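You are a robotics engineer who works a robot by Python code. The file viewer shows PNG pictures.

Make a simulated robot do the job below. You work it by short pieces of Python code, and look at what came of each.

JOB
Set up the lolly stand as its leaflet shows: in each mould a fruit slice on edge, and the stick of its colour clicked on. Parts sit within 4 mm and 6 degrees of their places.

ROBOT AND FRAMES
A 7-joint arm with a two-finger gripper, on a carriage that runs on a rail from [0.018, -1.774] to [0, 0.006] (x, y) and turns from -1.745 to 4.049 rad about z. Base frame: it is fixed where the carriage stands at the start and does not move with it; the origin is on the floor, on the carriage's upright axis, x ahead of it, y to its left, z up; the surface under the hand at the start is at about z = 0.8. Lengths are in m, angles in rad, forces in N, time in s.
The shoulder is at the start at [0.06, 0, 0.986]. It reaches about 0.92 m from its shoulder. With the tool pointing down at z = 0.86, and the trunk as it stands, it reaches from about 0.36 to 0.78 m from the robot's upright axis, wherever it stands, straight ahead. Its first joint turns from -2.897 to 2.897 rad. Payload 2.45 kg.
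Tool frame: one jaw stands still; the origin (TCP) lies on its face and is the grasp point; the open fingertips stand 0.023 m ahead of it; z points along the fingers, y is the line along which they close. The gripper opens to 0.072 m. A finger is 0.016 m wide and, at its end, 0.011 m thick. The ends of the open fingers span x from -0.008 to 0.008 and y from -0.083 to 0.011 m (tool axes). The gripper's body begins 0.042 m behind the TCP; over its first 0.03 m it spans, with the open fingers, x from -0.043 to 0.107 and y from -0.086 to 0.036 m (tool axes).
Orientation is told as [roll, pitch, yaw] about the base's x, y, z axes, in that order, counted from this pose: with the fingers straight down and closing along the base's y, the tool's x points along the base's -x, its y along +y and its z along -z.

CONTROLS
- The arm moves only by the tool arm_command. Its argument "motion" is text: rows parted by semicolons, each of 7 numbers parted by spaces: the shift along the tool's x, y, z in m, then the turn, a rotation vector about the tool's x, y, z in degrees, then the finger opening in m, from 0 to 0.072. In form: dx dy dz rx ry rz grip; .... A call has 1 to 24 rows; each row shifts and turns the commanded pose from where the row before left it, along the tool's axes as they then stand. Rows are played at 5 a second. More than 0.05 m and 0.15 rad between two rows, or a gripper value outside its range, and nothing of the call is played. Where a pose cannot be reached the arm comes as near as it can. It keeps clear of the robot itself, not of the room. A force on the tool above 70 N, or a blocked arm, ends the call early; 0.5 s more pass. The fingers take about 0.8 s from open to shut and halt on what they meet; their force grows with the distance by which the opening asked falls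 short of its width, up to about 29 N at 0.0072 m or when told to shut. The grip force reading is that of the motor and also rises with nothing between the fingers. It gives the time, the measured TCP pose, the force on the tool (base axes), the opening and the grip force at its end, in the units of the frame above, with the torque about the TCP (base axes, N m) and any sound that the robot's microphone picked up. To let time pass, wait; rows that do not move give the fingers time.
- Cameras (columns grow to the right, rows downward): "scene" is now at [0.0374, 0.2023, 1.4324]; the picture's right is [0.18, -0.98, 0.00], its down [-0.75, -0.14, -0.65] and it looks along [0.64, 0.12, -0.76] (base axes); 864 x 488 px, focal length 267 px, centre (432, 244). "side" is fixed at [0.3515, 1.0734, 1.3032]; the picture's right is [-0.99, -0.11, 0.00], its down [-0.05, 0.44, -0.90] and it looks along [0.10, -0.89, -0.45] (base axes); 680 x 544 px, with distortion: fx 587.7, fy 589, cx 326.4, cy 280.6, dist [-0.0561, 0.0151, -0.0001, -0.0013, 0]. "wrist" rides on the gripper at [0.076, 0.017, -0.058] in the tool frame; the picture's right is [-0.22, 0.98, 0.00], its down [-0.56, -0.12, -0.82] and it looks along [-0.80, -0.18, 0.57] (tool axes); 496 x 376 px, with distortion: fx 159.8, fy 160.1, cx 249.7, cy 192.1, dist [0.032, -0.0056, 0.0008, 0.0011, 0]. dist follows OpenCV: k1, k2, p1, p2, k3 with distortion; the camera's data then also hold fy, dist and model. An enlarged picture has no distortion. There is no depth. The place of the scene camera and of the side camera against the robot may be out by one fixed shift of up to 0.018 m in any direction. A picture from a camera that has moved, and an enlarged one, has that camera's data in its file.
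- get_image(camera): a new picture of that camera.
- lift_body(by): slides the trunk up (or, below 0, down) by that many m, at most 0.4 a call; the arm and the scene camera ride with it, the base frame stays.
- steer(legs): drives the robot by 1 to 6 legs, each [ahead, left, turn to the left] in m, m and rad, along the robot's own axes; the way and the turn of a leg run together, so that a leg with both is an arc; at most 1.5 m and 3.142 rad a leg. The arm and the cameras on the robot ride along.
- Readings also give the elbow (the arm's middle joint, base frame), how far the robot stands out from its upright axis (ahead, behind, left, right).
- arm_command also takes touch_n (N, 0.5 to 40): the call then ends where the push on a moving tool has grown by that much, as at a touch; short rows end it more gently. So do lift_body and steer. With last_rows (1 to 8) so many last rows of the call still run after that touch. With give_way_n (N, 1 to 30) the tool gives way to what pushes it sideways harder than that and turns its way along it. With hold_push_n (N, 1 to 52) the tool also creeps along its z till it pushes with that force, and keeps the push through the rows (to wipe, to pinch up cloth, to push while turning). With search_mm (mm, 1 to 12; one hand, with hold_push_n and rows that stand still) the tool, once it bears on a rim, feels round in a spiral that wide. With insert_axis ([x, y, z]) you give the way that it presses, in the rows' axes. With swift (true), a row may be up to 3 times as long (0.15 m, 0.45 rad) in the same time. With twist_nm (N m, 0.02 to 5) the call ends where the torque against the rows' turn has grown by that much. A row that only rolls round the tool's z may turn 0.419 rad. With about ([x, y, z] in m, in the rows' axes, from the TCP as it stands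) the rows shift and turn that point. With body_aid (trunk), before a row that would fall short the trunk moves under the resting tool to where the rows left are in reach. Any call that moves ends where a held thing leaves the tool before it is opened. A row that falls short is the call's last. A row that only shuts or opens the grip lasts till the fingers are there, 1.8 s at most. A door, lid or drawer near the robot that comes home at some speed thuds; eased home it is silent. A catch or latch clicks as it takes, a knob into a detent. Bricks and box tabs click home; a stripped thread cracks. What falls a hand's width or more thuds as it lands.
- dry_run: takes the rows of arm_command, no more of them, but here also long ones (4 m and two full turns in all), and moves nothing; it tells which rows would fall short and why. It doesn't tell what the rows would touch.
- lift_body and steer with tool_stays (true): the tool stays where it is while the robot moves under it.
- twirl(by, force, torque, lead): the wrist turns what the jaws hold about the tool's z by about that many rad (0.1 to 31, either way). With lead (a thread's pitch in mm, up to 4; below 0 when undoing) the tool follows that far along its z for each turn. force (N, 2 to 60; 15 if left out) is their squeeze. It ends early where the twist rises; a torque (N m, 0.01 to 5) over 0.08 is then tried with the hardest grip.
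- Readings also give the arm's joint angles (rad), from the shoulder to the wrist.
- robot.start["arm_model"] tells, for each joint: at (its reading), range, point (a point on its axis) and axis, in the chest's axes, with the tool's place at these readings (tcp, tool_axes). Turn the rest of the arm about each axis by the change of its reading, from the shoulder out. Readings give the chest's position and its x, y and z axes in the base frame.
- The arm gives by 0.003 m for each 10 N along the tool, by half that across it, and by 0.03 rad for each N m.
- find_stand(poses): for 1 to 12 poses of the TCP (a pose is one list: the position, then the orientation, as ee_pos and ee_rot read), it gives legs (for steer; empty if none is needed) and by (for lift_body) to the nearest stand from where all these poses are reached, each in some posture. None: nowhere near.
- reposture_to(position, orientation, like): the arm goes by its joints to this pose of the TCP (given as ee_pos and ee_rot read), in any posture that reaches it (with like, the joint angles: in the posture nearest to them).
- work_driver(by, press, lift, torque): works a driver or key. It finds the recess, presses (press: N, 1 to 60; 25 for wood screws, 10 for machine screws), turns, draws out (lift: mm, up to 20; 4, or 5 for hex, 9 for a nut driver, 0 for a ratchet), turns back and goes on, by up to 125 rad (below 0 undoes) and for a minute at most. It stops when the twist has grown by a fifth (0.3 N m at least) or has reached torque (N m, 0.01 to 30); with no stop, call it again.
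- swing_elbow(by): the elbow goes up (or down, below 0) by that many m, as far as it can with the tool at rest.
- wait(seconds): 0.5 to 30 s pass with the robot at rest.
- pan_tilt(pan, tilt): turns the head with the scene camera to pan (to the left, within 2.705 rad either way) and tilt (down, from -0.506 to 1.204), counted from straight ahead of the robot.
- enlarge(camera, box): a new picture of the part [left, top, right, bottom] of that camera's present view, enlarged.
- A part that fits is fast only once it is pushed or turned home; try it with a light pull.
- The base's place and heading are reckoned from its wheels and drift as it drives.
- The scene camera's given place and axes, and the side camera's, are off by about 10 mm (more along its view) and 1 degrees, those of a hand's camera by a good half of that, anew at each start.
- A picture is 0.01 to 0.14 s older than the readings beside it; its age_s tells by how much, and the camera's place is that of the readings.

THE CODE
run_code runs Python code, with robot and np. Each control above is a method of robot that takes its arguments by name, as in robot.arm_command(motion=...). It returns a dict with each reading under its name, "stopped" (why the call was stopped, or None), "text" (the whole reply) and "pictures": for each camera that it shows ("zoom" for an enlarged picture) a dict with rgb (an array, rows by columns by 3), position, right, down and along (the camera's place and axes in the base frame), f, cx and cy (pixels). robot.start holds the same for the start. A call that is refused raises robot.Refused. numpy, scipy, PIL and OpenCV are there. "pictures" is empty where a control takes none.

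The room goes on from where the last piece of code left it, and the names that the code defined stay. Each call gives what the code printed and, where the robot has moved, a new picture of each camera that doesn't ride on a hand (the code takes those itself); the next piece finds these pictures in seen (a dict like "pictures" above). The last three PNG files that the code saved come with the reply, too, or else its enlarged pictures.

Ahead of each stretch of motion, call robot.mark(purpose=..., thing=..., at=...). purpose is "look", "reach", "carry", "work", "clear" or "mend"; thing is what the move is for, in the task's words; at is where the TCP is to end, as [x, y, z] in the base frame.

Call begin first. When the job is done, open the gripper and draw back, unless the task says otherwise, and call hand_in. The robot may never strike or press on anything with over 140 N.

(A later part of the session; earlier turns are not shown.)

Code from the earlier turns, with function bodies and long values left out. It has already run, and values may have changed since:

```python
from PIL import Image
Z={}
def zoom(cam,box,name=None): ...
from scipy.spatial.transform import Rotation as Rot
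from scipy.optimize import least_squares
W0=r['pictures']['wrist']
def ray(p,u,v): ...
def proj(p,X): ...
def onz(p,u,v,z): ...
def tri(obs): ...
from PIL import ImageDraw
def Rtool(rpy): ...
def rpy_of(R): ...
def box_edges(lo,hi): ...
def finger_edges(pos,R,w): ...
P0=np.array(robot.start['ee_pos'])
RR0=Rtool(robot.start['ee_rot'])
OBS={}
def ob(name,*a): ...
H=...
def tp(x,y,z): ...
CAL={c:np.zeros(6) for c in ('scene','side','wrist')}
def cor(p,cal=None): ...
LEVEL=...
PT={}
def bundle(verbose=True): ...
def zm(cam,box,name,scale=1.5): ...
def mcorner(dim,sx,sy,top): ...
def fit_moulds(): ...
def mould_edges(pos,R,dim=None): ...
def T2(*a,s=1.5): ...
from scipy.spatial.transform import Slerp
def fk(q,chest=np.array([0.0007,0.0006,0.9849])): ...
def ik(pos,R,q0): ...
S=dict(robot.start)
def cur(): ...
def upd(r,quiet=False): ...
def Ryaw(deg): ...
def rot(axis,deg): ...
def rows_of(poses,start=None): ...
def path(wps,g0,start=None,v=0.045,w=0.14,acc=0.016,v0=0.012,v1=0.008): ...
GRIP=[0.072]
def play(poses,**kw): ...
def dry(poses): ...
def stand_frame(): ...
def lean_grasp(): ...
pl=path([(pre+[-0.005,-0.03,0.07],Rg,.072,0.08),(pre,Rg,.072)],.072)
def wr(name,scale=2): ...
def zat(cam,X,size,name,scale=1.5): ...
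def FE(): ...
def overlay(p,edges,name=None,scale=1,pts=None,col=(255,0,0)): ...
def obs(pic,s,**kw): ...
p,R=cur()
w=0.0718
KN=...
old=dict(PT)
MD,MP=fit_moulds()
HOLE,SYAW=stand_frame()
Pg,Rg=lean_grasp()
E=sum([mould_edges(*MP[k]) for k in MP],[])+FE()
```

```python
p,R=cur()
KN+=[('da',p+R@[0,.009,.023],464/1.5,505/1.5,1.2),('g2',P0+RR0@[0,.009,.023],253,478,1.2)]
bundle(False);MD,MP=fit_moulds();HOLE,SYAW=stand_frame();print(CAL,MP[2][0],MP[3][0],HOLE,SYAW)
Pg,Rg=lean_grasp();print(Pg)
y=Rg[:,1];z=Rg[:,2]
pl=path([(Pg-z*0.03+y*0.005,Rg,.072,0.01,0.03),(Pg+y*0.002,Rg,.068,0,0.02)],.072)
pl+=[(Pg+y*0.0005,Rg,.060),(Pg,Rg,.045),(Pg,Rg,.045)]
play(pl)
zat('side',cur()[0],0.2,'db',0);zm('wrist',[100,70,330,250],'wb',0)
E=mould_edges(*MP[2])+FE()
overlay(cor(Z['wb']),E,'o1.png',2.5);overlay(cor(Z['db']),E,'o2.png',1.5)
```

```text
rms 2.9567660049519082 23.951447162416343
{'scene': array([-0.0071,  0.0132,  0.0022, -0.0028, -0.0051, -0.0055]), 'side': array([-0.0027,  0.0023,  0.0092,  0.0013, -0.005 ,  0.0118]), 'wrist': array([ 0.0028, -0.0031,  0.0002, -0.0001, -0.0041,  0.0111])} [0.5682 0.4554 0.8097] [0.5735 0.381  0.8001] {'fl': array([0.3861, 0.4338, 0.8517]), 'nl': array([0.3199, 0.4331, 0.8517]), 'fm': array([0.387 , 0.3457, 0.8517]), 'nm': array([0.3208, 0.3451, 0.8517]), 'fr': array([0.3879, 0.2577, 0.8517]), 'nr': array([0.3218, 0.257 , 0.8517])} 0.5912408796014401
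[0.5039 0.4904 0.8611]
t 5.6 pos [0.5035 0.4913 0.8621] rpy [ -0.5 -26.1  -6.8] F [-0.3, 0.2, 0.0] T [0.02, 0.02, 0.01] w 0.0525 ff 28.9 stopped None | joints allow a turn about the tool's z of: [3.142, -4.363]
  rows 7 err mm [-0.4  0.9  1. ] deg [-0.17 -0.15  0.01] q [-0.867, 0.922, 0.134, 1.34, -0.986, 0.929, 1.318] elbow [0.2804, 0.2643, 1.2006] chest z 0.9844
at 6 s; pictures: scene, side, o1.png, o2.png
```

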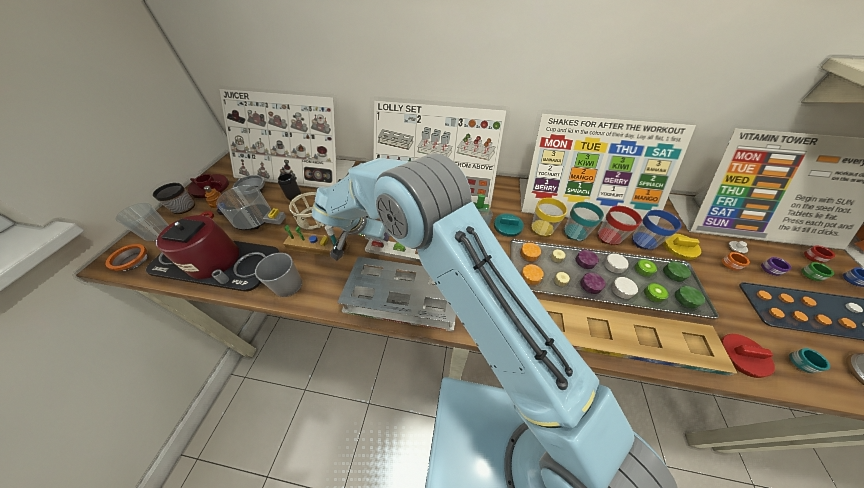

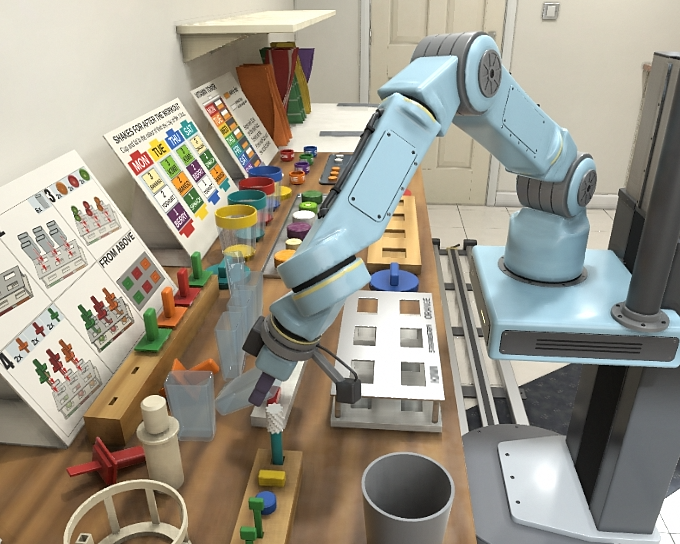

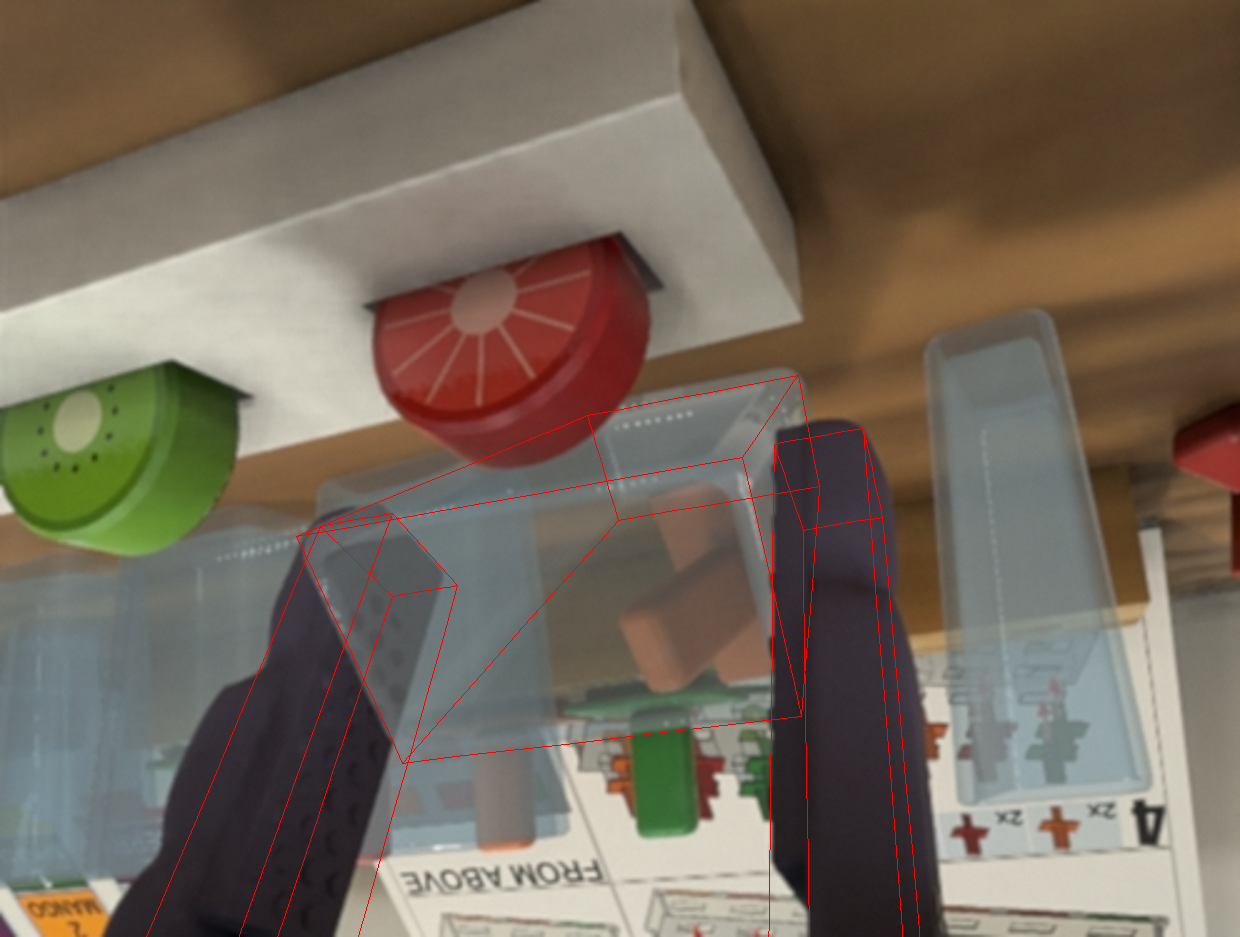

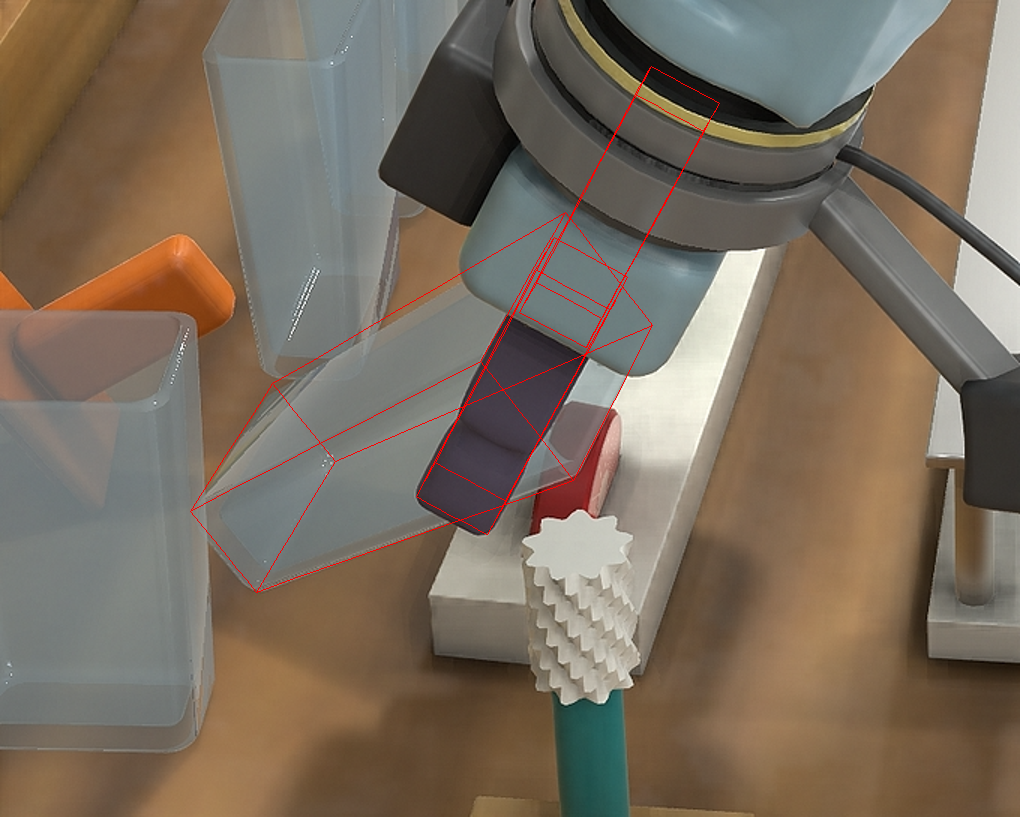

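```python
obs('wb',2.5,sr2=(681,94),sr3=(801,319),sl1a=(622,231),sl1b=(363,306),c1=(483,301),c2=(77,422),sl2a=(174,359))
bundle();MD,MP=fit_moulds();HOLE,SYAW=stand_frame();print(HOLE,SYAW,MP[3][0])
def held_from(pose):
    p,R=cur();return R.T@(pose[0]-p),R.T@pose[1]
def tool_for(held,pos,Ro):
    R=Ro@held[1].T;return np.array(pos)-R@held[0],R
def obj_now(held):
    p,R=cur();return p+R@held[0],R@held[1]
HELD=held_from(MP[2]);print(HELD)
t,Rh=HELD;t[1]=-S['width']/2;HELD=(t,Rh)
Rz=lambda d:rot([0,0,1],d)
tgt=HOLE['fl']+[0,0,0.012]
Pt,Rt=tool_for(HELD,tgt,Rz(SYAW));print(Pt,np.degrees(rpy_of(Rt)))
p,R=cur()
Rmid=Slerp([0,1],Rot.from_matrix([R,Rt]))(0.15).as_matrix()
pl=path([(p+[-0.006,0,0.05],Rmid,.045,0.04),(Pt+[0.03,0.01,0.03],Slerp([0,1],Rot.from_matrix([R,Rt]))(0.85).as_matrix(),.045,0.03),(Pt,Rt,.045)],.045,w=0.13)
for P,Q,g in pl: print(P,(P+Q@HELD[0]),np.degrees(rpy_of(Q)).round(0))
dry(pl+[(Pt-[0,0,0.06],Rt,.045)])
```

```text
scene [-0.0065  0.0055  0.0013 -0.0152 -0.0058 -0.0005] sd [0.0014 0.0015 0.0006 0.0022 0.0017 0.0009]
side [-0.0097  0.0021  0.0101  0.001   0.004   0.0039] sd [0.0012 0.0009 0.0012 0.0009 0.0014 0.0013]
wrist [ 0.0041 -0.0015  0.0002  0.0125 -0.0111  0.0091] sd [0.0005 0.0003 0.0005 0.0015 0.0011 0.0008]
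s2 0.57; d3 0.61; s5 0.4; d6 0.61; w4 0.68; d5 0.45; s6 0.38; d7 0.66; w1 0.57; wa3 0.38; s4 0.49; d4 0.31; w3 0.4; s3 0.99; w2 [0.4 0.7]; s1 0.49; d1 0.18; f1 0.36; f3 0.41; wa1 1.17; wb 1.65; wa2 0.29; f2 0.17; kn0_g1 [-3.6 -1.1]; kn1_g1 [-2.9 -1.7]; kn2_g1 [-1.5  0.6]; kn3_g2 [-4.  -1.6]; kn4_g1 [-2.1 -0.5]; kn5_g1 [-1.6 -1.7]; kn6_g2 [ 0.3 -1.5]; kn7_g2 [-1.9 -0.7]; kn8_wa3 [-7.6 -1.5]; kn9_wa2 [ 1.  -1.4]; kn10_wa2 [ 1.9 -0.5]; kn11_da [ 1.5 -1.8]; kn12_g2 [-0.3 -1.4]; 
sd A [0.0005 0.0007 0.0005]
rms 3.061605853420046 24.51306421327314
{'fl': array([0.3853, 0.4341, 0.8526]), 'nl': array([0.3192, 0.4337, 0.8526]), 'fm': array([0.3858, 0.3459, 0.8526]), 'nm': array([0.3198, 0.3455, 0.8526]), 'fr': array([0.3863, 0.2577, 0.8526]), 'nr': array([0.3203, 0.2573, 0.8526])} 0.33660477037470576 [0.5725 0.3804 0.7984]
(array([-0.0367, -0.028 ,  0.0781]), array([[-0.8741, -0.0063,  0.4856],
       [-0.0062,  1.    ,  0.0019],
       [-0.4856, -0.0013, -0.8742]]))
[0.3908 0.4603 0.9508] [ 0.1263 29.0549  0.7507]
[0.5012 0.4912 0.8796] [0.5622 0.4572 0.8225] [ -1. -23.  -6.]
[0.492  0.4894 0.9075] [0.548  0.4564 0.845 ] [ -1. -18.  -6.]
[0.4827 0.4871 0.9225] [0.5316 0.4554 0.8536] [ -1. -11.  -5.]
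[0.4711 0.4841 0.9356] [0.5119 0.4535 0.8612] [-1. -5. -4.]
[0.4577 0.4804 0.9477] [0.4899 0.4509 0.8687] [-1.  2. -3.]
[0.4443 0.4767 0.9598] [0.4673 0.4483 0.8773] [-1.  9. -2.]
[0.4309 0.4729 0.9688] [0.4445 0.4454 0.884 ] [-1. 16. -1.]
[0.4157 0.4684 0.9699] [0.4201 0.4416 0.8839] [-0. 22. -0.]
[0.3992 0.463  0.9591] [0.397  0.4367 0.8729] [-0. 27.  0.]
[0.3908 0.4603 0.9508] [0.3853 0.4341 0.8646] [ 0. 29.  1.]
every row is in reach
at 6 s; pictures: scene, side
```

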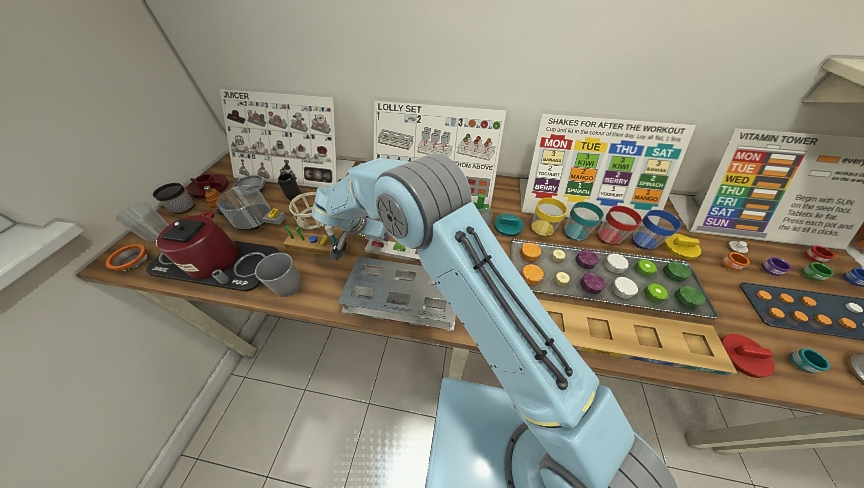

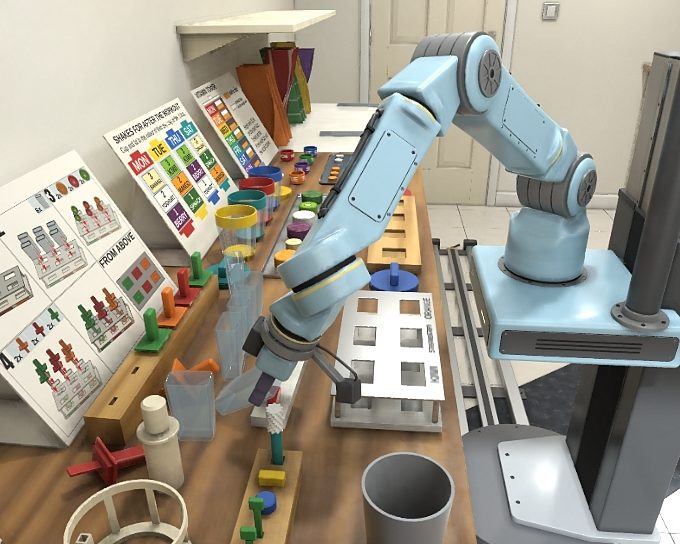

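```python
def camT(p):
    A=np.stack([p['right'],p['down'],p['along']],1);U,_,Vt=np.linalg.svd(A);return np.array(p['position']),U@Vt
c,A=camT(W0);MNT=(RR0.T@(c-P0),RR0.T@A);print(MNT)
def tool_of(p):
    c,A=camT(p);R=A@MNT[1].T;return c-R@MNT[0],R
for n in ('wa','wa1','wa3','wb'):
    a,b=tool_of(Z[n]);print(n,a,np.degrees(rpy_of(b)),Z[n]['age_s'])
wr('wb2',0);a,b=tool_of(Z['wb2']);print(a,np.degrees(rpy_of(b)),S['ee_pos'],np.degrees(S['ee_rot']))
print(fk(S['joint angles'],np.array(S['chest position']))[0],S['chest position'],S['chest axes'])
zm('wrist',[100,70,330,250],'wb3',0)
print(np.abs(Z['wb3']['rgb'].astype(float)-Z['wb']['rgb']).mean(),tool_of(Z['wb3'])[0])
for n in('wb','wb3'): print({k:v for k,v in Z[n].items() if k!='rgb'})
overlay(cor(Z['wb3']),finger_edges(*tool_of(Z['wb3']),S['width']),'o1.png',2.5,pts=np.array([PT[n] for n in('sr2','sr3','sl1a','sl1b','c1','c2','sl2a')]))
```

```text
(array([ 0.0746,  0.0158, -0.0589]), array([[-0.2182, -0.56  , -0.7992],
       [ 0.9759, -0.1266, -0.1777],
       [-0.0016, -0.8187,  0.5742]]))
wa [0.4736 0.5001 0.9257] [ -0.1465 -25.6446  -6.6698] 0.055
wa1 [0.4736 0.5001 0.9257] [ -0.1465 -25.6446  -6.6698] 0.055
wa3 [0.4736 0.5001 0.9257] [ -0.1465 -25.6446  -6.6698] 0.055
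wb [0.5029 0.4907 0.8606] [ -0.5884 -26.1058  -6.5853] 0.038
[0.5029 0.4907 0.8606] [ -0.5884 -26.1058  -6.5853] [0.5035, 0.4913, 0.8621] [ -0.4584 -26.0696  -6.7609]
[0.5052 0.4914 0.8614] [0.0007, 0.0006, 0.9844] [[1.0, 0.0, 0.0], [0.0, 1.0, 0.0], [0.0, 0.0, 1.0]]
5.906679211469534 [0.5029 0.4907 0.8606]
{'position': array([0.4125, 0.5177, 0.8805]), 'right': array([0.3102, 0.9465, 0.0884]), 'down': array([ 0.1276, -0.1337,  0.9828]), 'along': array([ 0.942 , -0.2936, -0.1622]), 'f': 337.7, 'cx': 319.0, 'cy': 253.6, 'age_s': 0.038, 'cam': 'wrist'}
{'position': array([0.4125, 0.5177, 0.8805]), 'right': array([0.3102, 0.9465, 0.0884]), 'down': array([ 0.1276, -0.1337,  0.9828]), 'along': array([ 0.942 , -0.2936, -0.1622]), 'f': 337.7, 'cx': 319.0, 'cy': 253.6, 'age_s': 0.038, 'cam': 'wrist'}
at 6 s; pictures: o1.png
```

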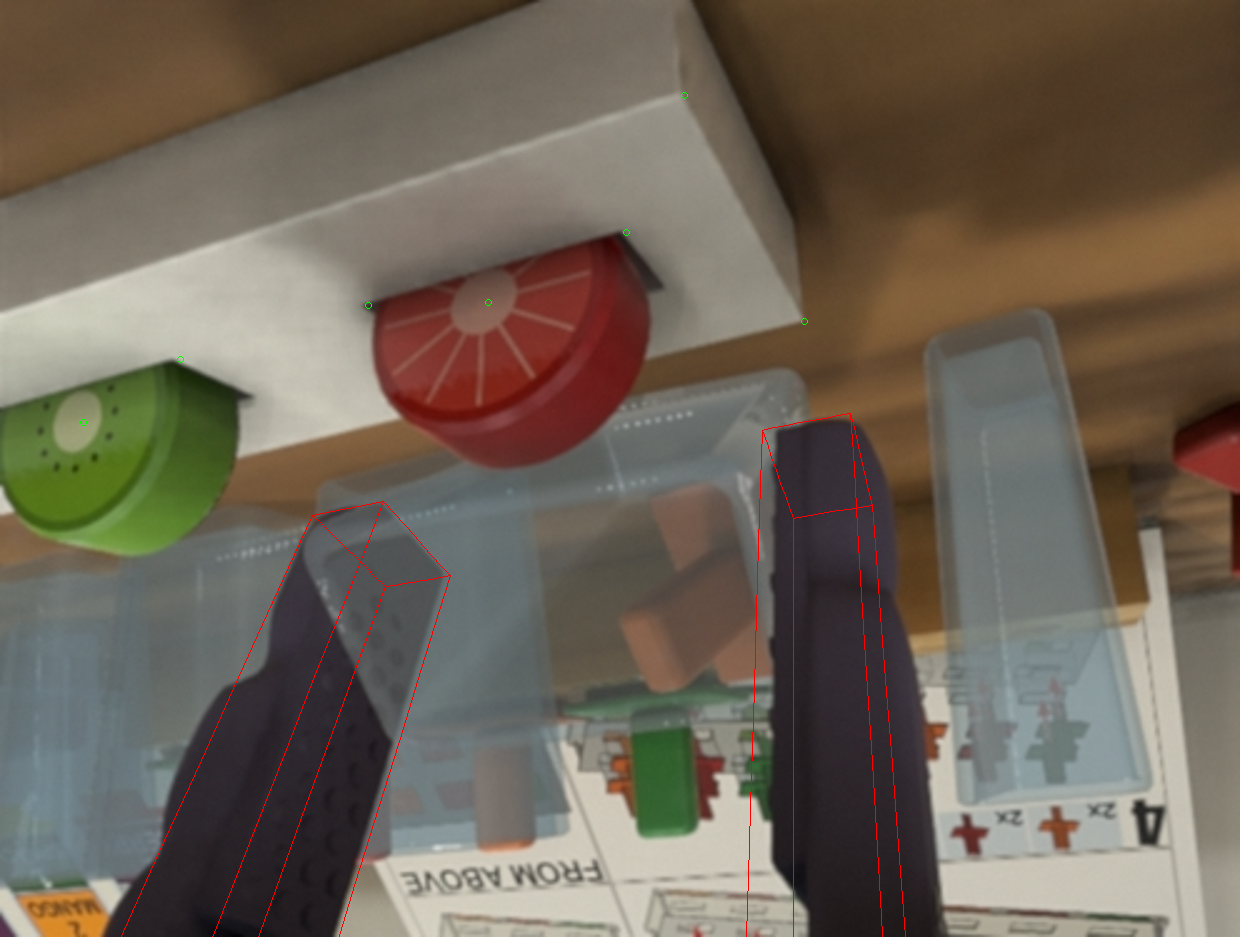

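```python
from scipy.sparse import lil_matrix
MS=[(P0,RR0,W0),(np.array([0.4729,0.5002,0.9256]),Rtool(np.radians([0,-25.7,-6.8])),Z['wa']),(*cur(),Z['wb'])]
def upd_mnt():
    global MNT
    t=[R.T@(camT(w)[0]-p) for p,R,w in MS];A=[R.T@camT(w)[1] for p,R,w in MS]
    MNT=((np.sum(t,0)+10*np.array([0.076,0.017,-0.058]))/(len(t)+10),Rot.from_matrix(np.array(A)).mean().as_matrix())
upd_mnt();print(MNT)
PERT={}
def pkey(p): return tuple(np.round(p['position'],4))
def cor(p,cal=None,pert=None):
    c=(cal or CAL)[p['cam']];o,A=camT(p)
    if p['cam']=='wrist':
        e=(PERT if pert is None else pert).get(pkey(p))
        if e is not None: o=o+e[:3];A=Rot.from_rotvec(e[3:]).as_matrix()@A
    q=dict(p);q['position']=o+A@c[:3]
    q['right'],q['down'],q['along']=(A@Rot.from_rotvec(c[3:]).as_matrix()).T
    return q
def cor_tool(p,cal=None):
    c=(cal or CAL)['wrist'];q=dict(p);q['position']=MNT[0]+MNT[1]@c[:3]
    q['right'],q['down'],q['along']=(MNT[1]@Rot.from_rotvec(c[3:]).as_matrix()).T
    return q
KT=[('wa3',[.008,0,.023],554/2.5,96/2.5,1.2),('wa2',[.008,-.0718,.023],1112/2.5,632/2.5,1.5),('wa2',[-.008,-.0718,.023],1226/2.5,736/2.5,1.5),('wb',[.008,0,.023],777/2.5,429/2.5,1.0)]
KN=[(a,b,c,d,max(e,2.5)) for a,b,c,d,e in KN if Z[a]['cam']!='wrist']
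def bundle(verbose=True):
    names=list(OBS);cams=list(CAL)
    X0=np.array([PT[n] if n in PT else tri([(cor(Z[a]),u,v) for a,u,v in OBS[n]])[0] for n in names])
    ix={n:i for i,n in enumerate(names)};by={}
    for n in names:
        for a,u,v in OBS[n]: by.setdefault(a,[]).append((ix[n],u,v))
    by={a:np.array(l) for a,l in by.items()}
    ks=sorted({pkey(Z[a]) for a in by if Z[a]['cam']=='wrist'});n0=18+6*len(ks)
    def res(x,parts=False):
        cal={c:x[6*i:6*i+6] for i,c in enumerate(cams)};pe={k:x[18+6*i:24+6*i] for i,k in enumerate(ks)};X=x[n0:].reshape(-1,3)
        r=[];info={};C={}
        for a,l in by.items():
            C[a]=cor(Z[a],cal,pe)
            e=(proj(C[a],X[l[:,0].astype(int)])-l[:,1:]);info[a]=e;r.append(e.ravel()/Z[a].get('sig',0.8))
        for j,(a,P,u,v,s) in enumerate(KN):
            if a not in C: C[a]=cor(Z[a],cal,pe)
            e=proj(C[a],P)[0]-[u,v];info['kn%d_%s'%(j,a)]=e[None];r.append(e/s)
        for j,(a,P,u,v,s) in enumerate(KT):
            e=proj(cor_tool(Z[a],cal),np.array(P))[0]-[u,v];info['kt%d_%s'%(j,a)]=e[None];r.append(e/s)
        for c in cams:
            s=(0.005,0.01) if c=='wrist' else (0.014,0.015)
            r+= [cal[c][:3]/s[0],cal[c][3:]/s[1]]
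        for k in ks: r+=[pe[k][:3]/0.0007,pe[k][3:]/0.002]
        for g in LEVEL:
            z=X[[ix[n] for n in g],2];r.append((z-z.mean())/0.0003)
        return info if parts else np.concatenate(r)
    s=least_squares(res,np.concatenate([CAL[c] for c in cams]+[PERT.get(k,np.zeros(6)) for k in ks]+[X0.ravel()]),loss='soft_l1',f_scale=2,x_scale=0.001,max_nfev=12)
    for i,c in enumerate(cams): CAL[c]=s.x[6*i:6*i+6]
    for i,k in enumerate(ks): PERT[k]=s.x[18+6*i:24+6*i]
    for n,X in zip(names,s.x[n0:].reshape(-1,3)): PT[n]=X
    sd=np.sqrt(np.diag(np.linalg.inv(s.jac.T@s.jac)))
    if verbose:
        for i,c in enumerate(cams): print(c,CAL[c],'sd',sd[6*i:6*i+6])
        for k in ks: print('pert',PERT[k]*1000)
        for a,e in res(s.x,True).items(): print(a,np.round(np.sqrt((e**2).mean()),2) if len(e)>1 else np.round(e[0],1),end='; ')
        print('\nsd A',sd[n0:n0+3])
bundle();MD,MP=fit_moulds();HOLE,SYAW=stand_frame();print(HOLE,SYAW,MP[3][0])
# pose estimate: blend of the commanded pose and the readings
def blend(A,B,t): return A[0]+(B[0]-A[0])*t,Rot.from_rotvec(Rot.from_matrix(B[1]@A[1].T).as_rotvec()*t).as_matrix()@A[1]
def meas(): return np.array(S['ee_pos']),Rtool(S['ee_rot'])
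EST=[blend((Pg,Rg),blend(meas(),tool_of(Z['wb']),0.5),0.6)]
def cur(): return EST[0]
def play(poses,**kw):
    rows=rows_of(poses);nch=int(np.ceil(len(rows)/24));sz=int(np.ceil(len(rows)/nch))
    for i in range(0,len(rows),sz):
        r=upd(robot.arm_command(motion='; '.join(rows[i:i+sz]),**kw))
        if r['stopped']: break
    GRIP[0]=poses[min(i+sz,len(rows))-1][2]
    w=wr('last',0);m=blend(meas(),tool_of(w),0.5);MS.append((*meas(),w));upd_mnt()
    d=m[0]-poses[-1][0]
    EST[0]=m if (r['stopped'] or np.linalg.norm(d)>0.003 or 'hold_push_n' in kw or 'give_way_n' in kw) else blend(poses[-1][:2],m,0.5)
    print('  rows',len(rows),'err mm',(d*1000).round(1),'cam-ee',((tool_of(w)[0]-meas()[0])*1000).round(1),'deg',Rot.from_matrix(m[1]@poses[-1][1].T).as_rotvec(degrees=True).round(2),'q',S['joint angles'],'chest z',S['chest position'][2])
    return r
HELD=held_from(MP[2]);t,Rh=HELD;t[1]=-S['width']/2;HELD=(t,Rh)
Pt,Rt=tool_for(HELD,HOLE['fl']+[0,0,0.010],Rz(SYAW))
p,R=cur();mid=lambda A,B,t:Slerp([0,1],Rot.from_matrix([A,B]))(t).as_matrix()
pl=path([(p+[-0.004,0,0.055],mid(R,Rt,.15),.045,0.04),(Pt+[0.03,0.01,0.035],mid(R,Rt,.85),.045,0.03),(Pt,Rt,.045)],.045,w=0.13)
robot.mark(purpose='carry',thing='the mould to the far kiwi hole of the stand',at=(Pt-[0,0,0.057]).tolist())
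play(pl)
def hole_edges():
    return [(PT[k+str(i)],PT[k+str((i+1)%4)],(0,255,0)) for k in H for i in range(4)]
zat('side',HOLE['fl']+[0,0,0.04],0.22,'dc',0);zm('wrist',[120,0,360,200],'wc',0);zat('scene',HOLE['fl']+[0,0,0.02],0.22,'sc',0)
E=mould_edges(*obj_now(HELD))+hole_edges()
overlay(cor(Z['wc']),E,'o1.png',2.5);overlay(cor(Z['dc']),E+FE(),'o2.png',1.5);overlay(cor(Z['sc']),E+FE(),'o3.png',1.5)
```

```text
(array([ 0.0757,  0.0167, -0.0581]), array([[-0.2166, -0.5603, -0.7994],
       [ 0.9763, -0.125 , -0.1769],
       [-0.0008, -0.8188,  0.5741]]))
scene [-0.0047  0.0108  0.0043 -0.0061 -0.0059 -0.0046] sd [0.0014 0.0016 0.0007 0.0023 0.0018 0.0012]
side [-0.0047  0.0018  0.0141  0.0017 -0.0031  0.0098] sd [0.0017 0.0011 0.0015 0.001  0.0018 0.0015]
wrist [ 0.0013 -0.0014  0.0028  0.0043 -0.0035  0.0101] sd [0.0003 0.0003 0.0005 0.0026 0.0021 0.0016]
pert [-1.3507 -0.0109 -0.3702  0.4695 -0.2018 -1.7215]
pert [-0.1789  0.9691  0.0943  0.5727  0.9498  0.4528]
pert [ 0.0233  0.5893  0.1316  0.751  -0.3331  0.1539]
s2 0.5; d3 0.44; s5 0.39; d6 0.54; w4 0.44; d5 0.41; s6 0.32; d7 0.58; w1 0.32; wa3 0.44; s4 0.43; d4 0.41; w3 0.45; s3 0.9; w2 [0.  0.1]; s1 0.47; d1 0.2; f1 0.26; f3 0.35; wa1 0.25; wb 0.22; wa2 0.24; f2 0.2; kn0_g1 [-1.9  0.1]; kn1_g1 [-0.9 -0.7]; kn2_g1 [-0.7  0.9]; kn3_g2 [-0.6 -2.8]; kn4_g1 [-1.6 -0.1]; kn5_g1 [-0.9 -1.5]; kn6_g2 [ 2.9 -2.2]; kn7_g2 [ 0.7 -1.8]; kn8_da [1.8 3.9]; kn9_g2 [ 2.3 -2.2]; kt0_wa3 [-1.1 -0.4]; kt1_wa2 [1.1 0.2]; kt2_wa2 [2.6 1.3]; kt3_wb [-1.2  0. ]; 
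sd A [0.0007 0.0007 0.0006]
rms 2.9778425998228535 24.157093478106503
{'fl': array([0.3868, 0.4317, 0.8521]), 'nl': array([0.3209, 0.431 , 0.8521]), 'fm': array([0.3877, 0.3438, 0.8521]), 'nm': array([0.3218, 0.3432, 0.8521]), 'fr': array([0.3885, 0.2559, 0.8521]), 'nr': array([0.3226, 0.2553, 0.8521])} 0.5513377365664942 [0.5735 0.3789 0.8001]
t 8.1 pos [0.3897 0.4585 0.9482] rpy [ 0.1 29.6  0.5] F [0.5, -1.0, -0.5] T [0.01, -0.01, 0.01] w 0.0525 ff 28.5 stopped None | joints allow a turn about the tool's z of: [4.014, -3.84]
  rows 10 err mm [ 0.2 -0.   0.3] cam-ee [ 2.6 -1.   0.4] deg [ 0.03 -0.02 -0.28] q [-0.545, 0.878, 0.545, 1.274, -0.483, 1.648, 0.473] chest z 0.9844
at 8 s; pictures: scene, side, o1.png, o2.png, o3.png
```

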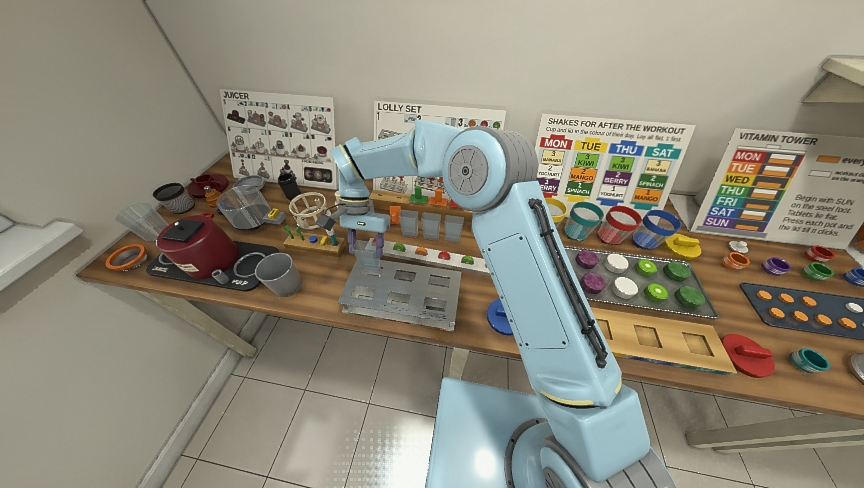

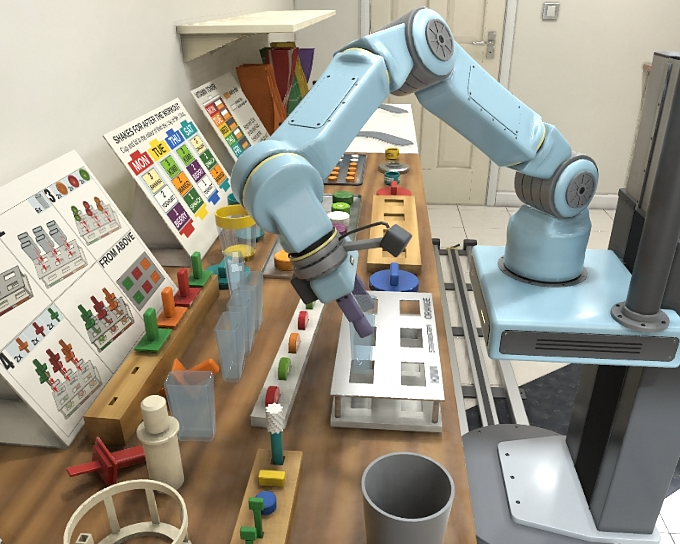

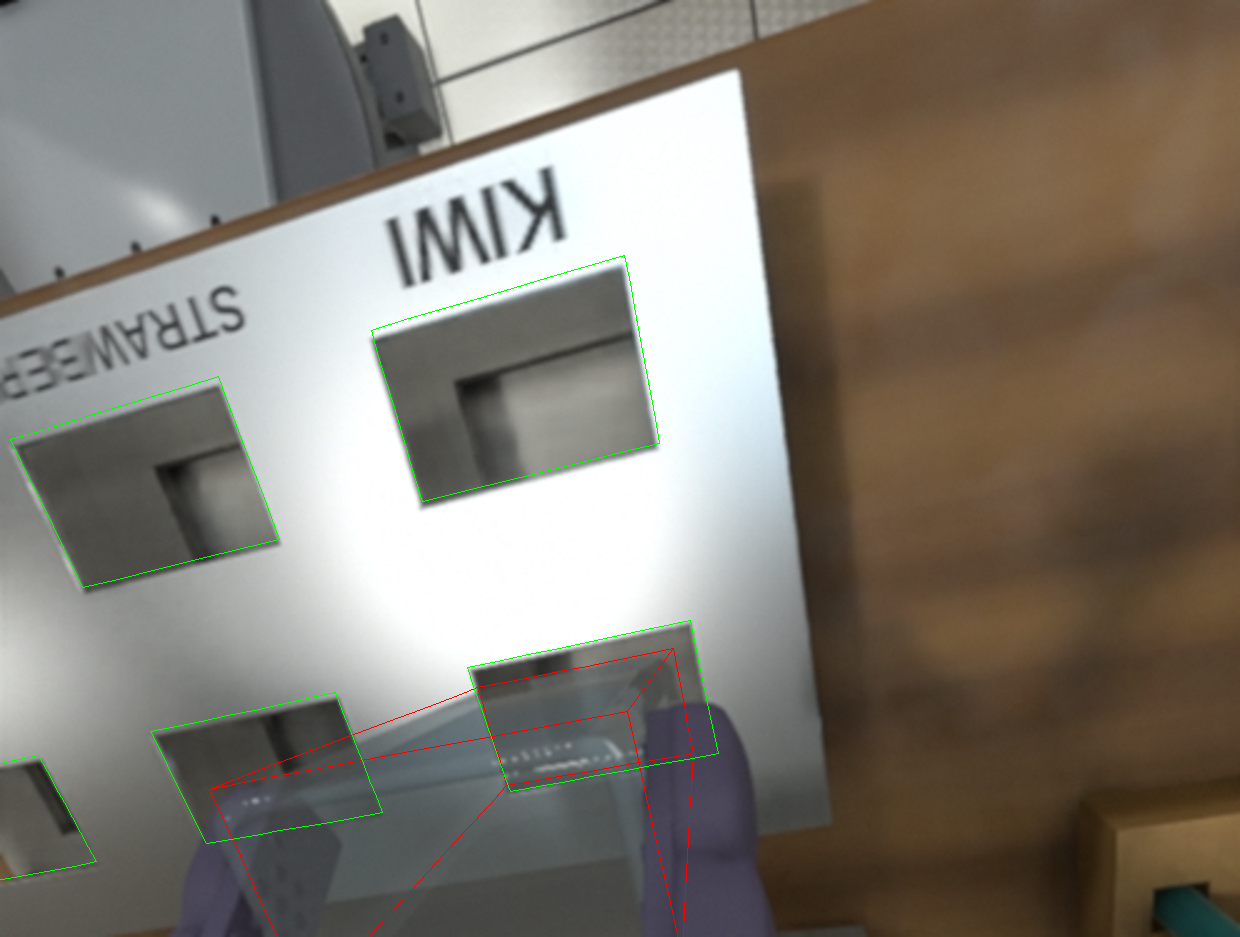

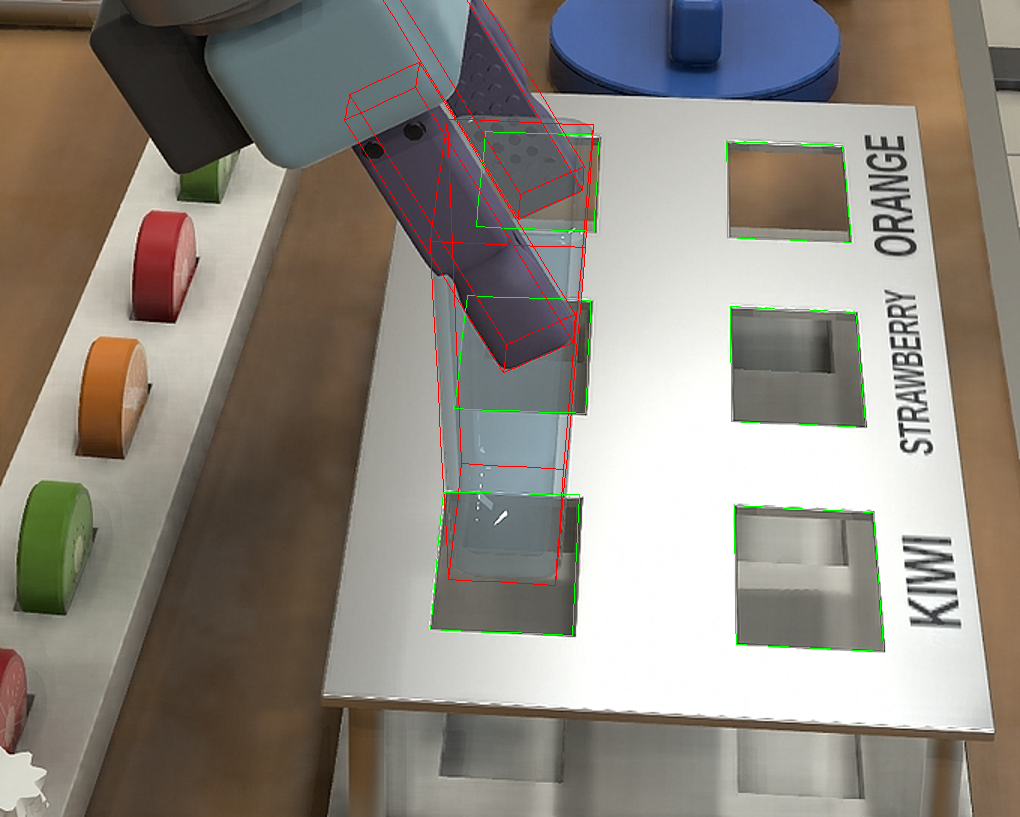

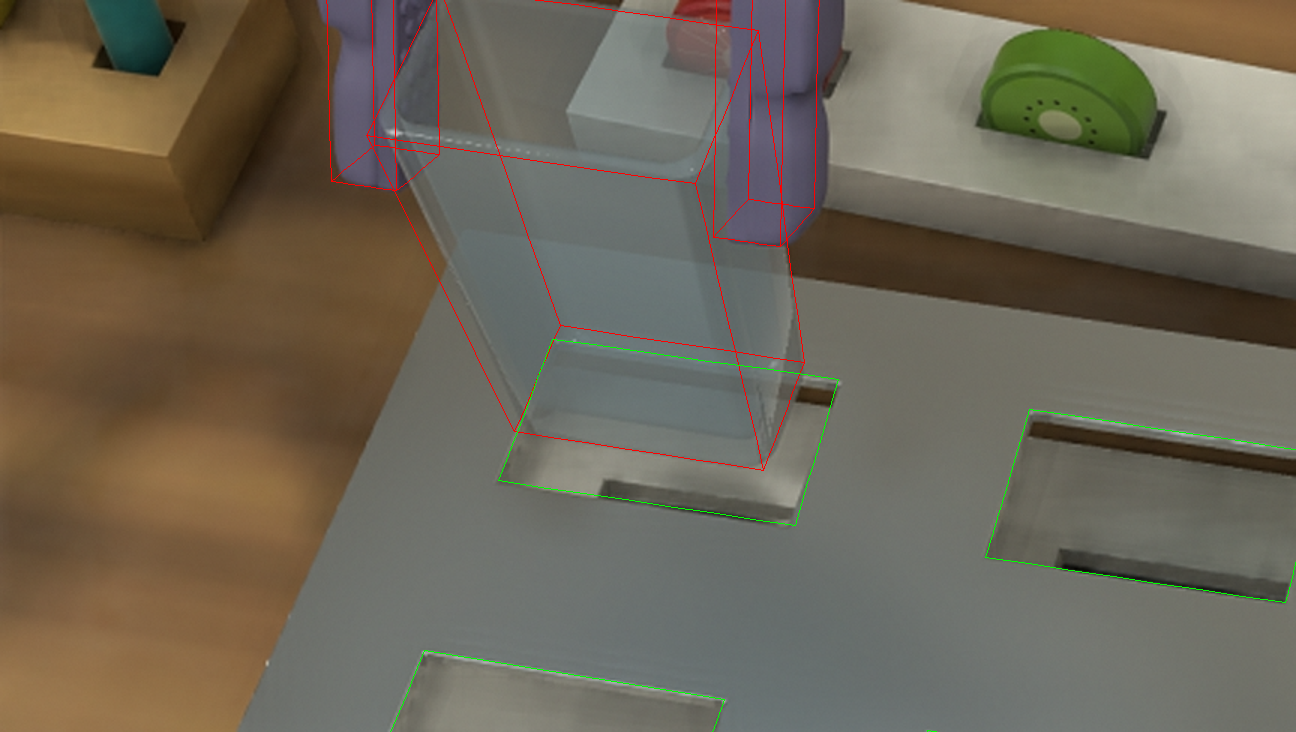

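```python
obs('wc',2.5,B=(739,68),A=(832,823),nl3=(624,263),nl2=(373,338),nl1=(421,508),nl0=(658,446),nm3=(219,383),nm2=(12,445),nm1=(84,592),nm0=(279,544),fl3=(691,624),fl2=(468,669),fm3=(336,695),fm2=(153,734))
p,R=cur()
def kn_shift(pic,Xt,du,dv,s,sig):
    X=p+R@np.array(Xt);u,v=proj(cor(Z[pic]),X)[0];KN.append((pic,X,u+du/s,v+dv/s,sig))
kn_shift('sc',[0.008,-0.0525,0.023],10,0,1.5,2.5);kn_shift('sc',[0.008,0,0.023],7,0,1.5,2.5);kn_shift('dc',[0,0.009,0.023],-3,0,1.5,2)
bundle();MD,MP=fit_moulds();HOLE,SYAW=stand_frame();print(HOLE,SYAW,MP[3][0])
print('pocket',tri([(cor(Z['wc']),455/2.5,381/2.5),(cor(Z['dc']),846/1.5,520/1.5)]))
for z in (0.812,0.81): print(onz(cor(Z['wc']),455/2.5,381/2.5,z)-HOLE['nl'],onz(cor(Z['sc']),603/1.5,479/1.5,z)-HOLE['fl'])
E=mould_edges(*obj_now(HELD))+hole_edges()
overlay(cor(Z['wc']),E,'o1.png',2.5);overlay(cor(Z['dc']),E+FE(),'o2.png',1.5);overlay(cor(Z['sc']),E+FE(),'o3.png',1.5)
print(obj_now(HELD)[0]-HOLE['fl'])
```

```text
scene [-0.0055  0.0115  0.0038 -0.0049 -0.0057 -0.0051] sd [0.0012 0.0013 0.0006 0.0021 0.0016 0.0009]
side [-0.0035  0.0018  0.0131  0.0016 -0.0043  0.0106] sd [0.0013 0.0009 0.0012 0.0009 0.0015 0.0014]
wrist [ 0.0015 -0.0016  0.0023  0.0032 -0.0028  0.0103] sd [0.0003 0.0003 0.0005 0.0024 0.0018 0.0014]
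pert [-0.6295  0.5151  0.1362  0.4609  0.877  -0.1242]
pert [-1.2161  0.1773 -0.2395  0.4342 -0.3983 -1.7682]
pert [-0.0669  0.8859  0.1109  0.3163  0.7094  0.5256]
pert [ 0.2309  0.7847  0.3068  0.7427 -0.5547  0.2748]
s2 0.55; d3 0.41; wc 0.36; s5 0.39; d6 0.56; w4 0.44; d5 0.41; s6 0.33; d7 0.58; w1 0.32; wa3 0.45; s4 0.44; d4 0.43; w3 0.45; s3 0.89; w2 [0.1 0.1]; s1 0.48; d1 0.2; f1 0.26; f3 0.36; wa1 0.25; wb 0.22; wa2 0.24; f2 0.2; kn0_g1 [-1.7  0.6]; kn1_g1 [-0.6 -0.3]; kn2_g1 [-0.2  1.3]; kn3_g2 [-0.9 -2.3]; kn4_g1 [-1.   0.4]; kn5_g1 [-0.3 -1. ]; kn6_g2 [ 2.5 -1.6]; kn7_g2 [ 0.3 -1.2]; kn8_da [1.3 3.3]; kn9_g2 [ 1.9 -1.7]; kn10_sc [-3.7 -0.4]; kn11_sc [-1.5 -0.4]; kn12_dc [ 0.9 -0.6]; kt0_wa3 [-2.1 -0.3]; kt1_wa2 [1.5 0.1]; kt2_wa2 [2.8 1. ]; kt3_wb [-1.9  0.1]; 
sd A [0.0004 0.0005 0.0004]
rms 2.9734234941475646 24.121987194625945
{'fl': array([0.3866, 0.4323, 0.8521]), 'nl': array([0.3206, 0.4316, 0.8521]), 'fm': array([0.3875, 0.3444, 0.8521]), 'nm': array([0.3215, 0.3437, 0.8521]), 'fr': array([0.3884, 0.2565, 0.8521]), 'nr': array([0.3224, 0.2558, 0.8521])} 0.5863658677521121 [0.5734 0.3795 0.8004]
pocket (array([0.315 , 0.4217, 0.8601]), [np.float64(0.002714321597602011), np.float64(0.0027143215976020213)])
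[-0.0131 -0.0243 -0.0401] [ 0.0124  0.0249 -0.0401]
[-0.0136 -0.0249 -0.0421] [ 0.0136  0.0257 -0.0421]
[ 0.0003 -0.0006  0.0101]
at 8 s; pictures: o1.png, o2.png, o3.png
```

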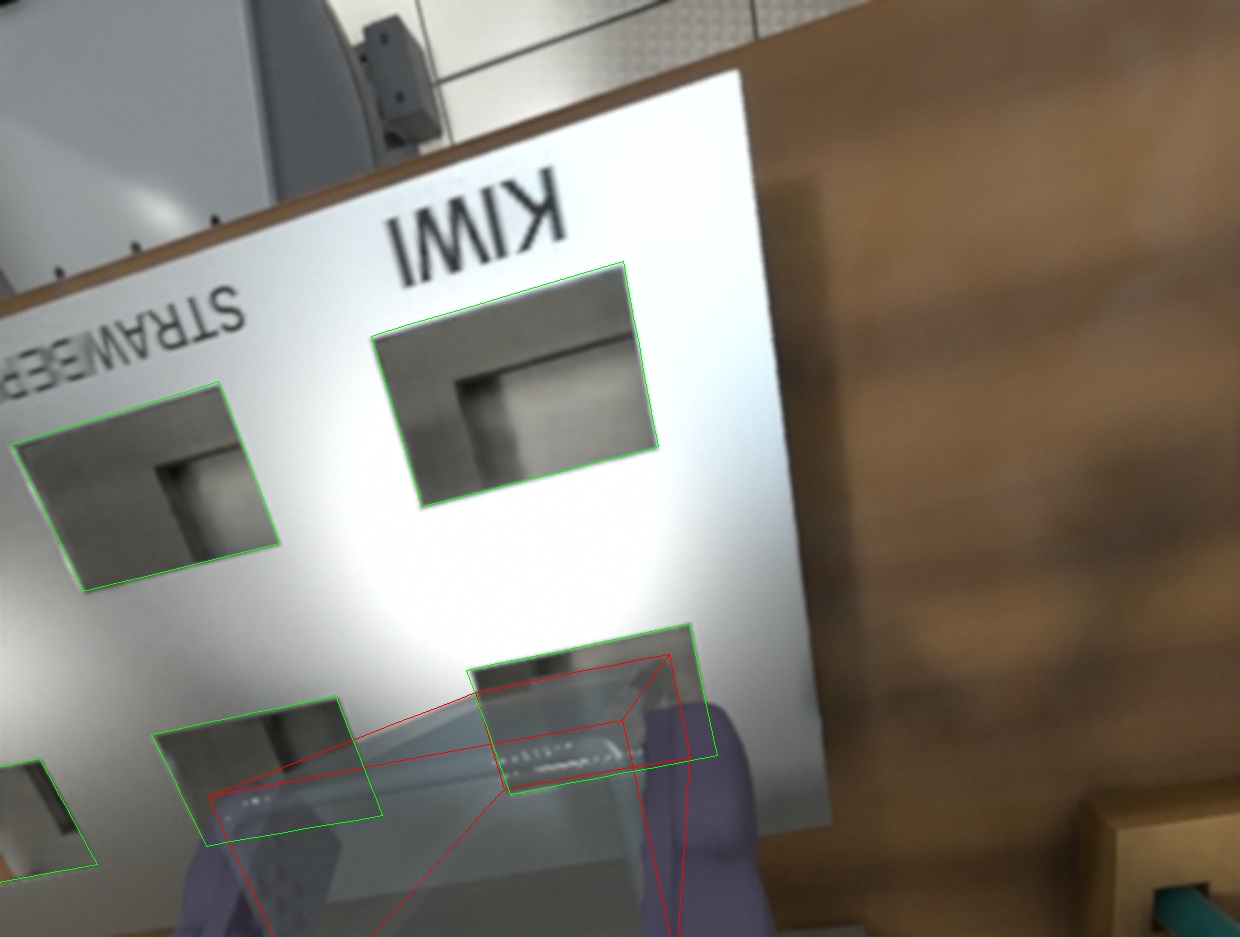

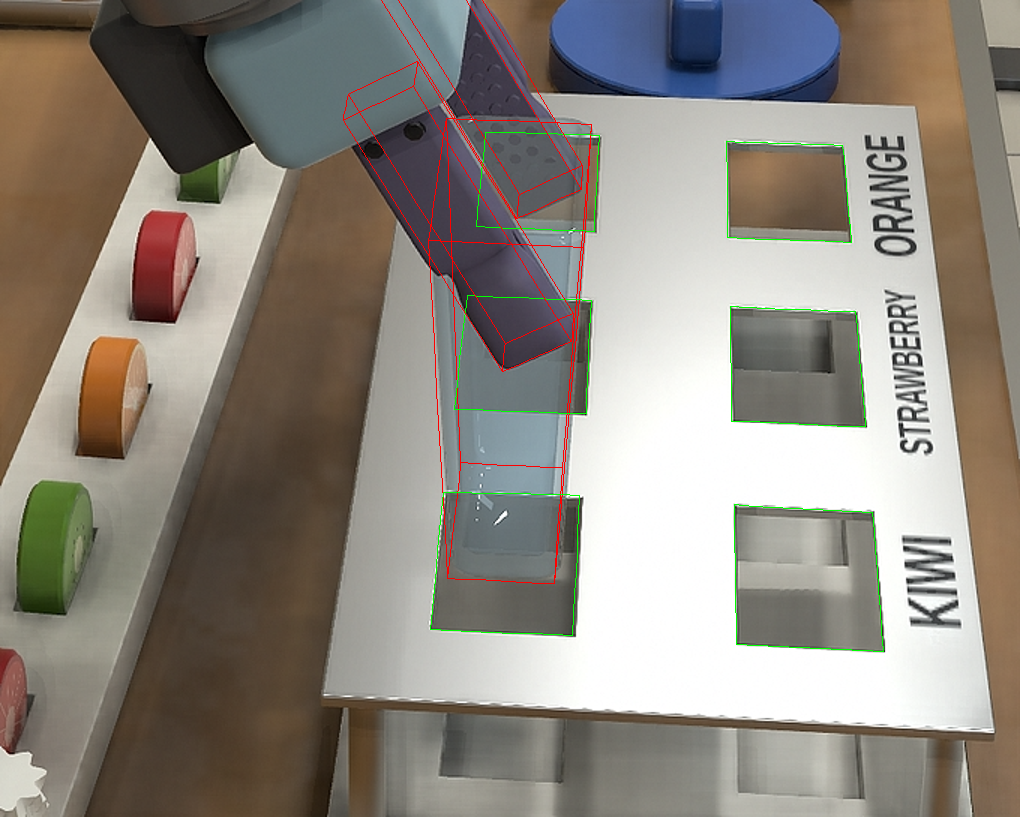

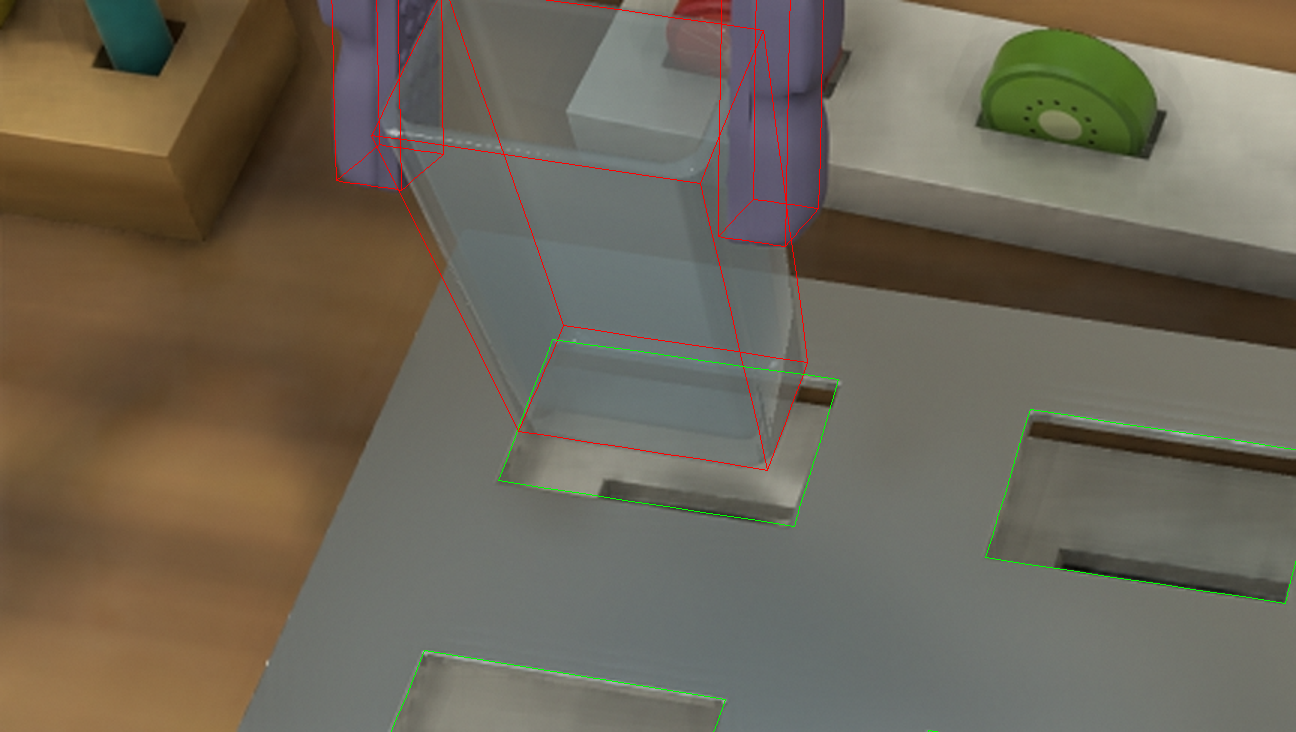

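```python
p,R=cur()
a=p+[0.0004,0.001,-0.010]
pl=[(a,R,.045)]+[(a-[0,0,d],R,.045) for d in (0.015,0.03,0.04,0.045,0.049,0.052)]
play(pl,touch_n=4)
print(obj_now(HELD)[0])
zat('side',HOLE['fl']+[0,0,0.0],0.2,'dc2',0)
E=mould_edges(*obj_now(HELD))+hole_edges()
overlay(cor(Z['dc2']),E+FE(),'o2.png',1.5)
```

```text
t 11.2 pos [0.3907 0.46   0.8925] rpy [ 0.  29.6  0.5] F [-0.5, -1.1, 0.6] T [0.02, 0.04, -0.02] w 0.0525 ff 28.0 stopped stopped in row 7: the force on the tool changed by as much as was asked; the commanded pose now lies on the row's line, as far along as the tool got | joints allow a turn about the tool's z of: [4.189, -3.84] stopped in row 7: the force on the tool changed by as much as was asked; the commanded pose now lies on the row's line, as far along as the tool got
  rows 7 err mm [-0.4  0.3  6.6] cam-ee [ 0.5 -1.2  0.7] deg [-0.05 -0.05 -0.05] q [-0.539, 0.955, 0.55, 1.312, -0.473, 1.517, 0.515] chest z 0.9852
[0.3869 0.4329 0.8069]
at 11 s; pictures: scene, side, o2.png
```

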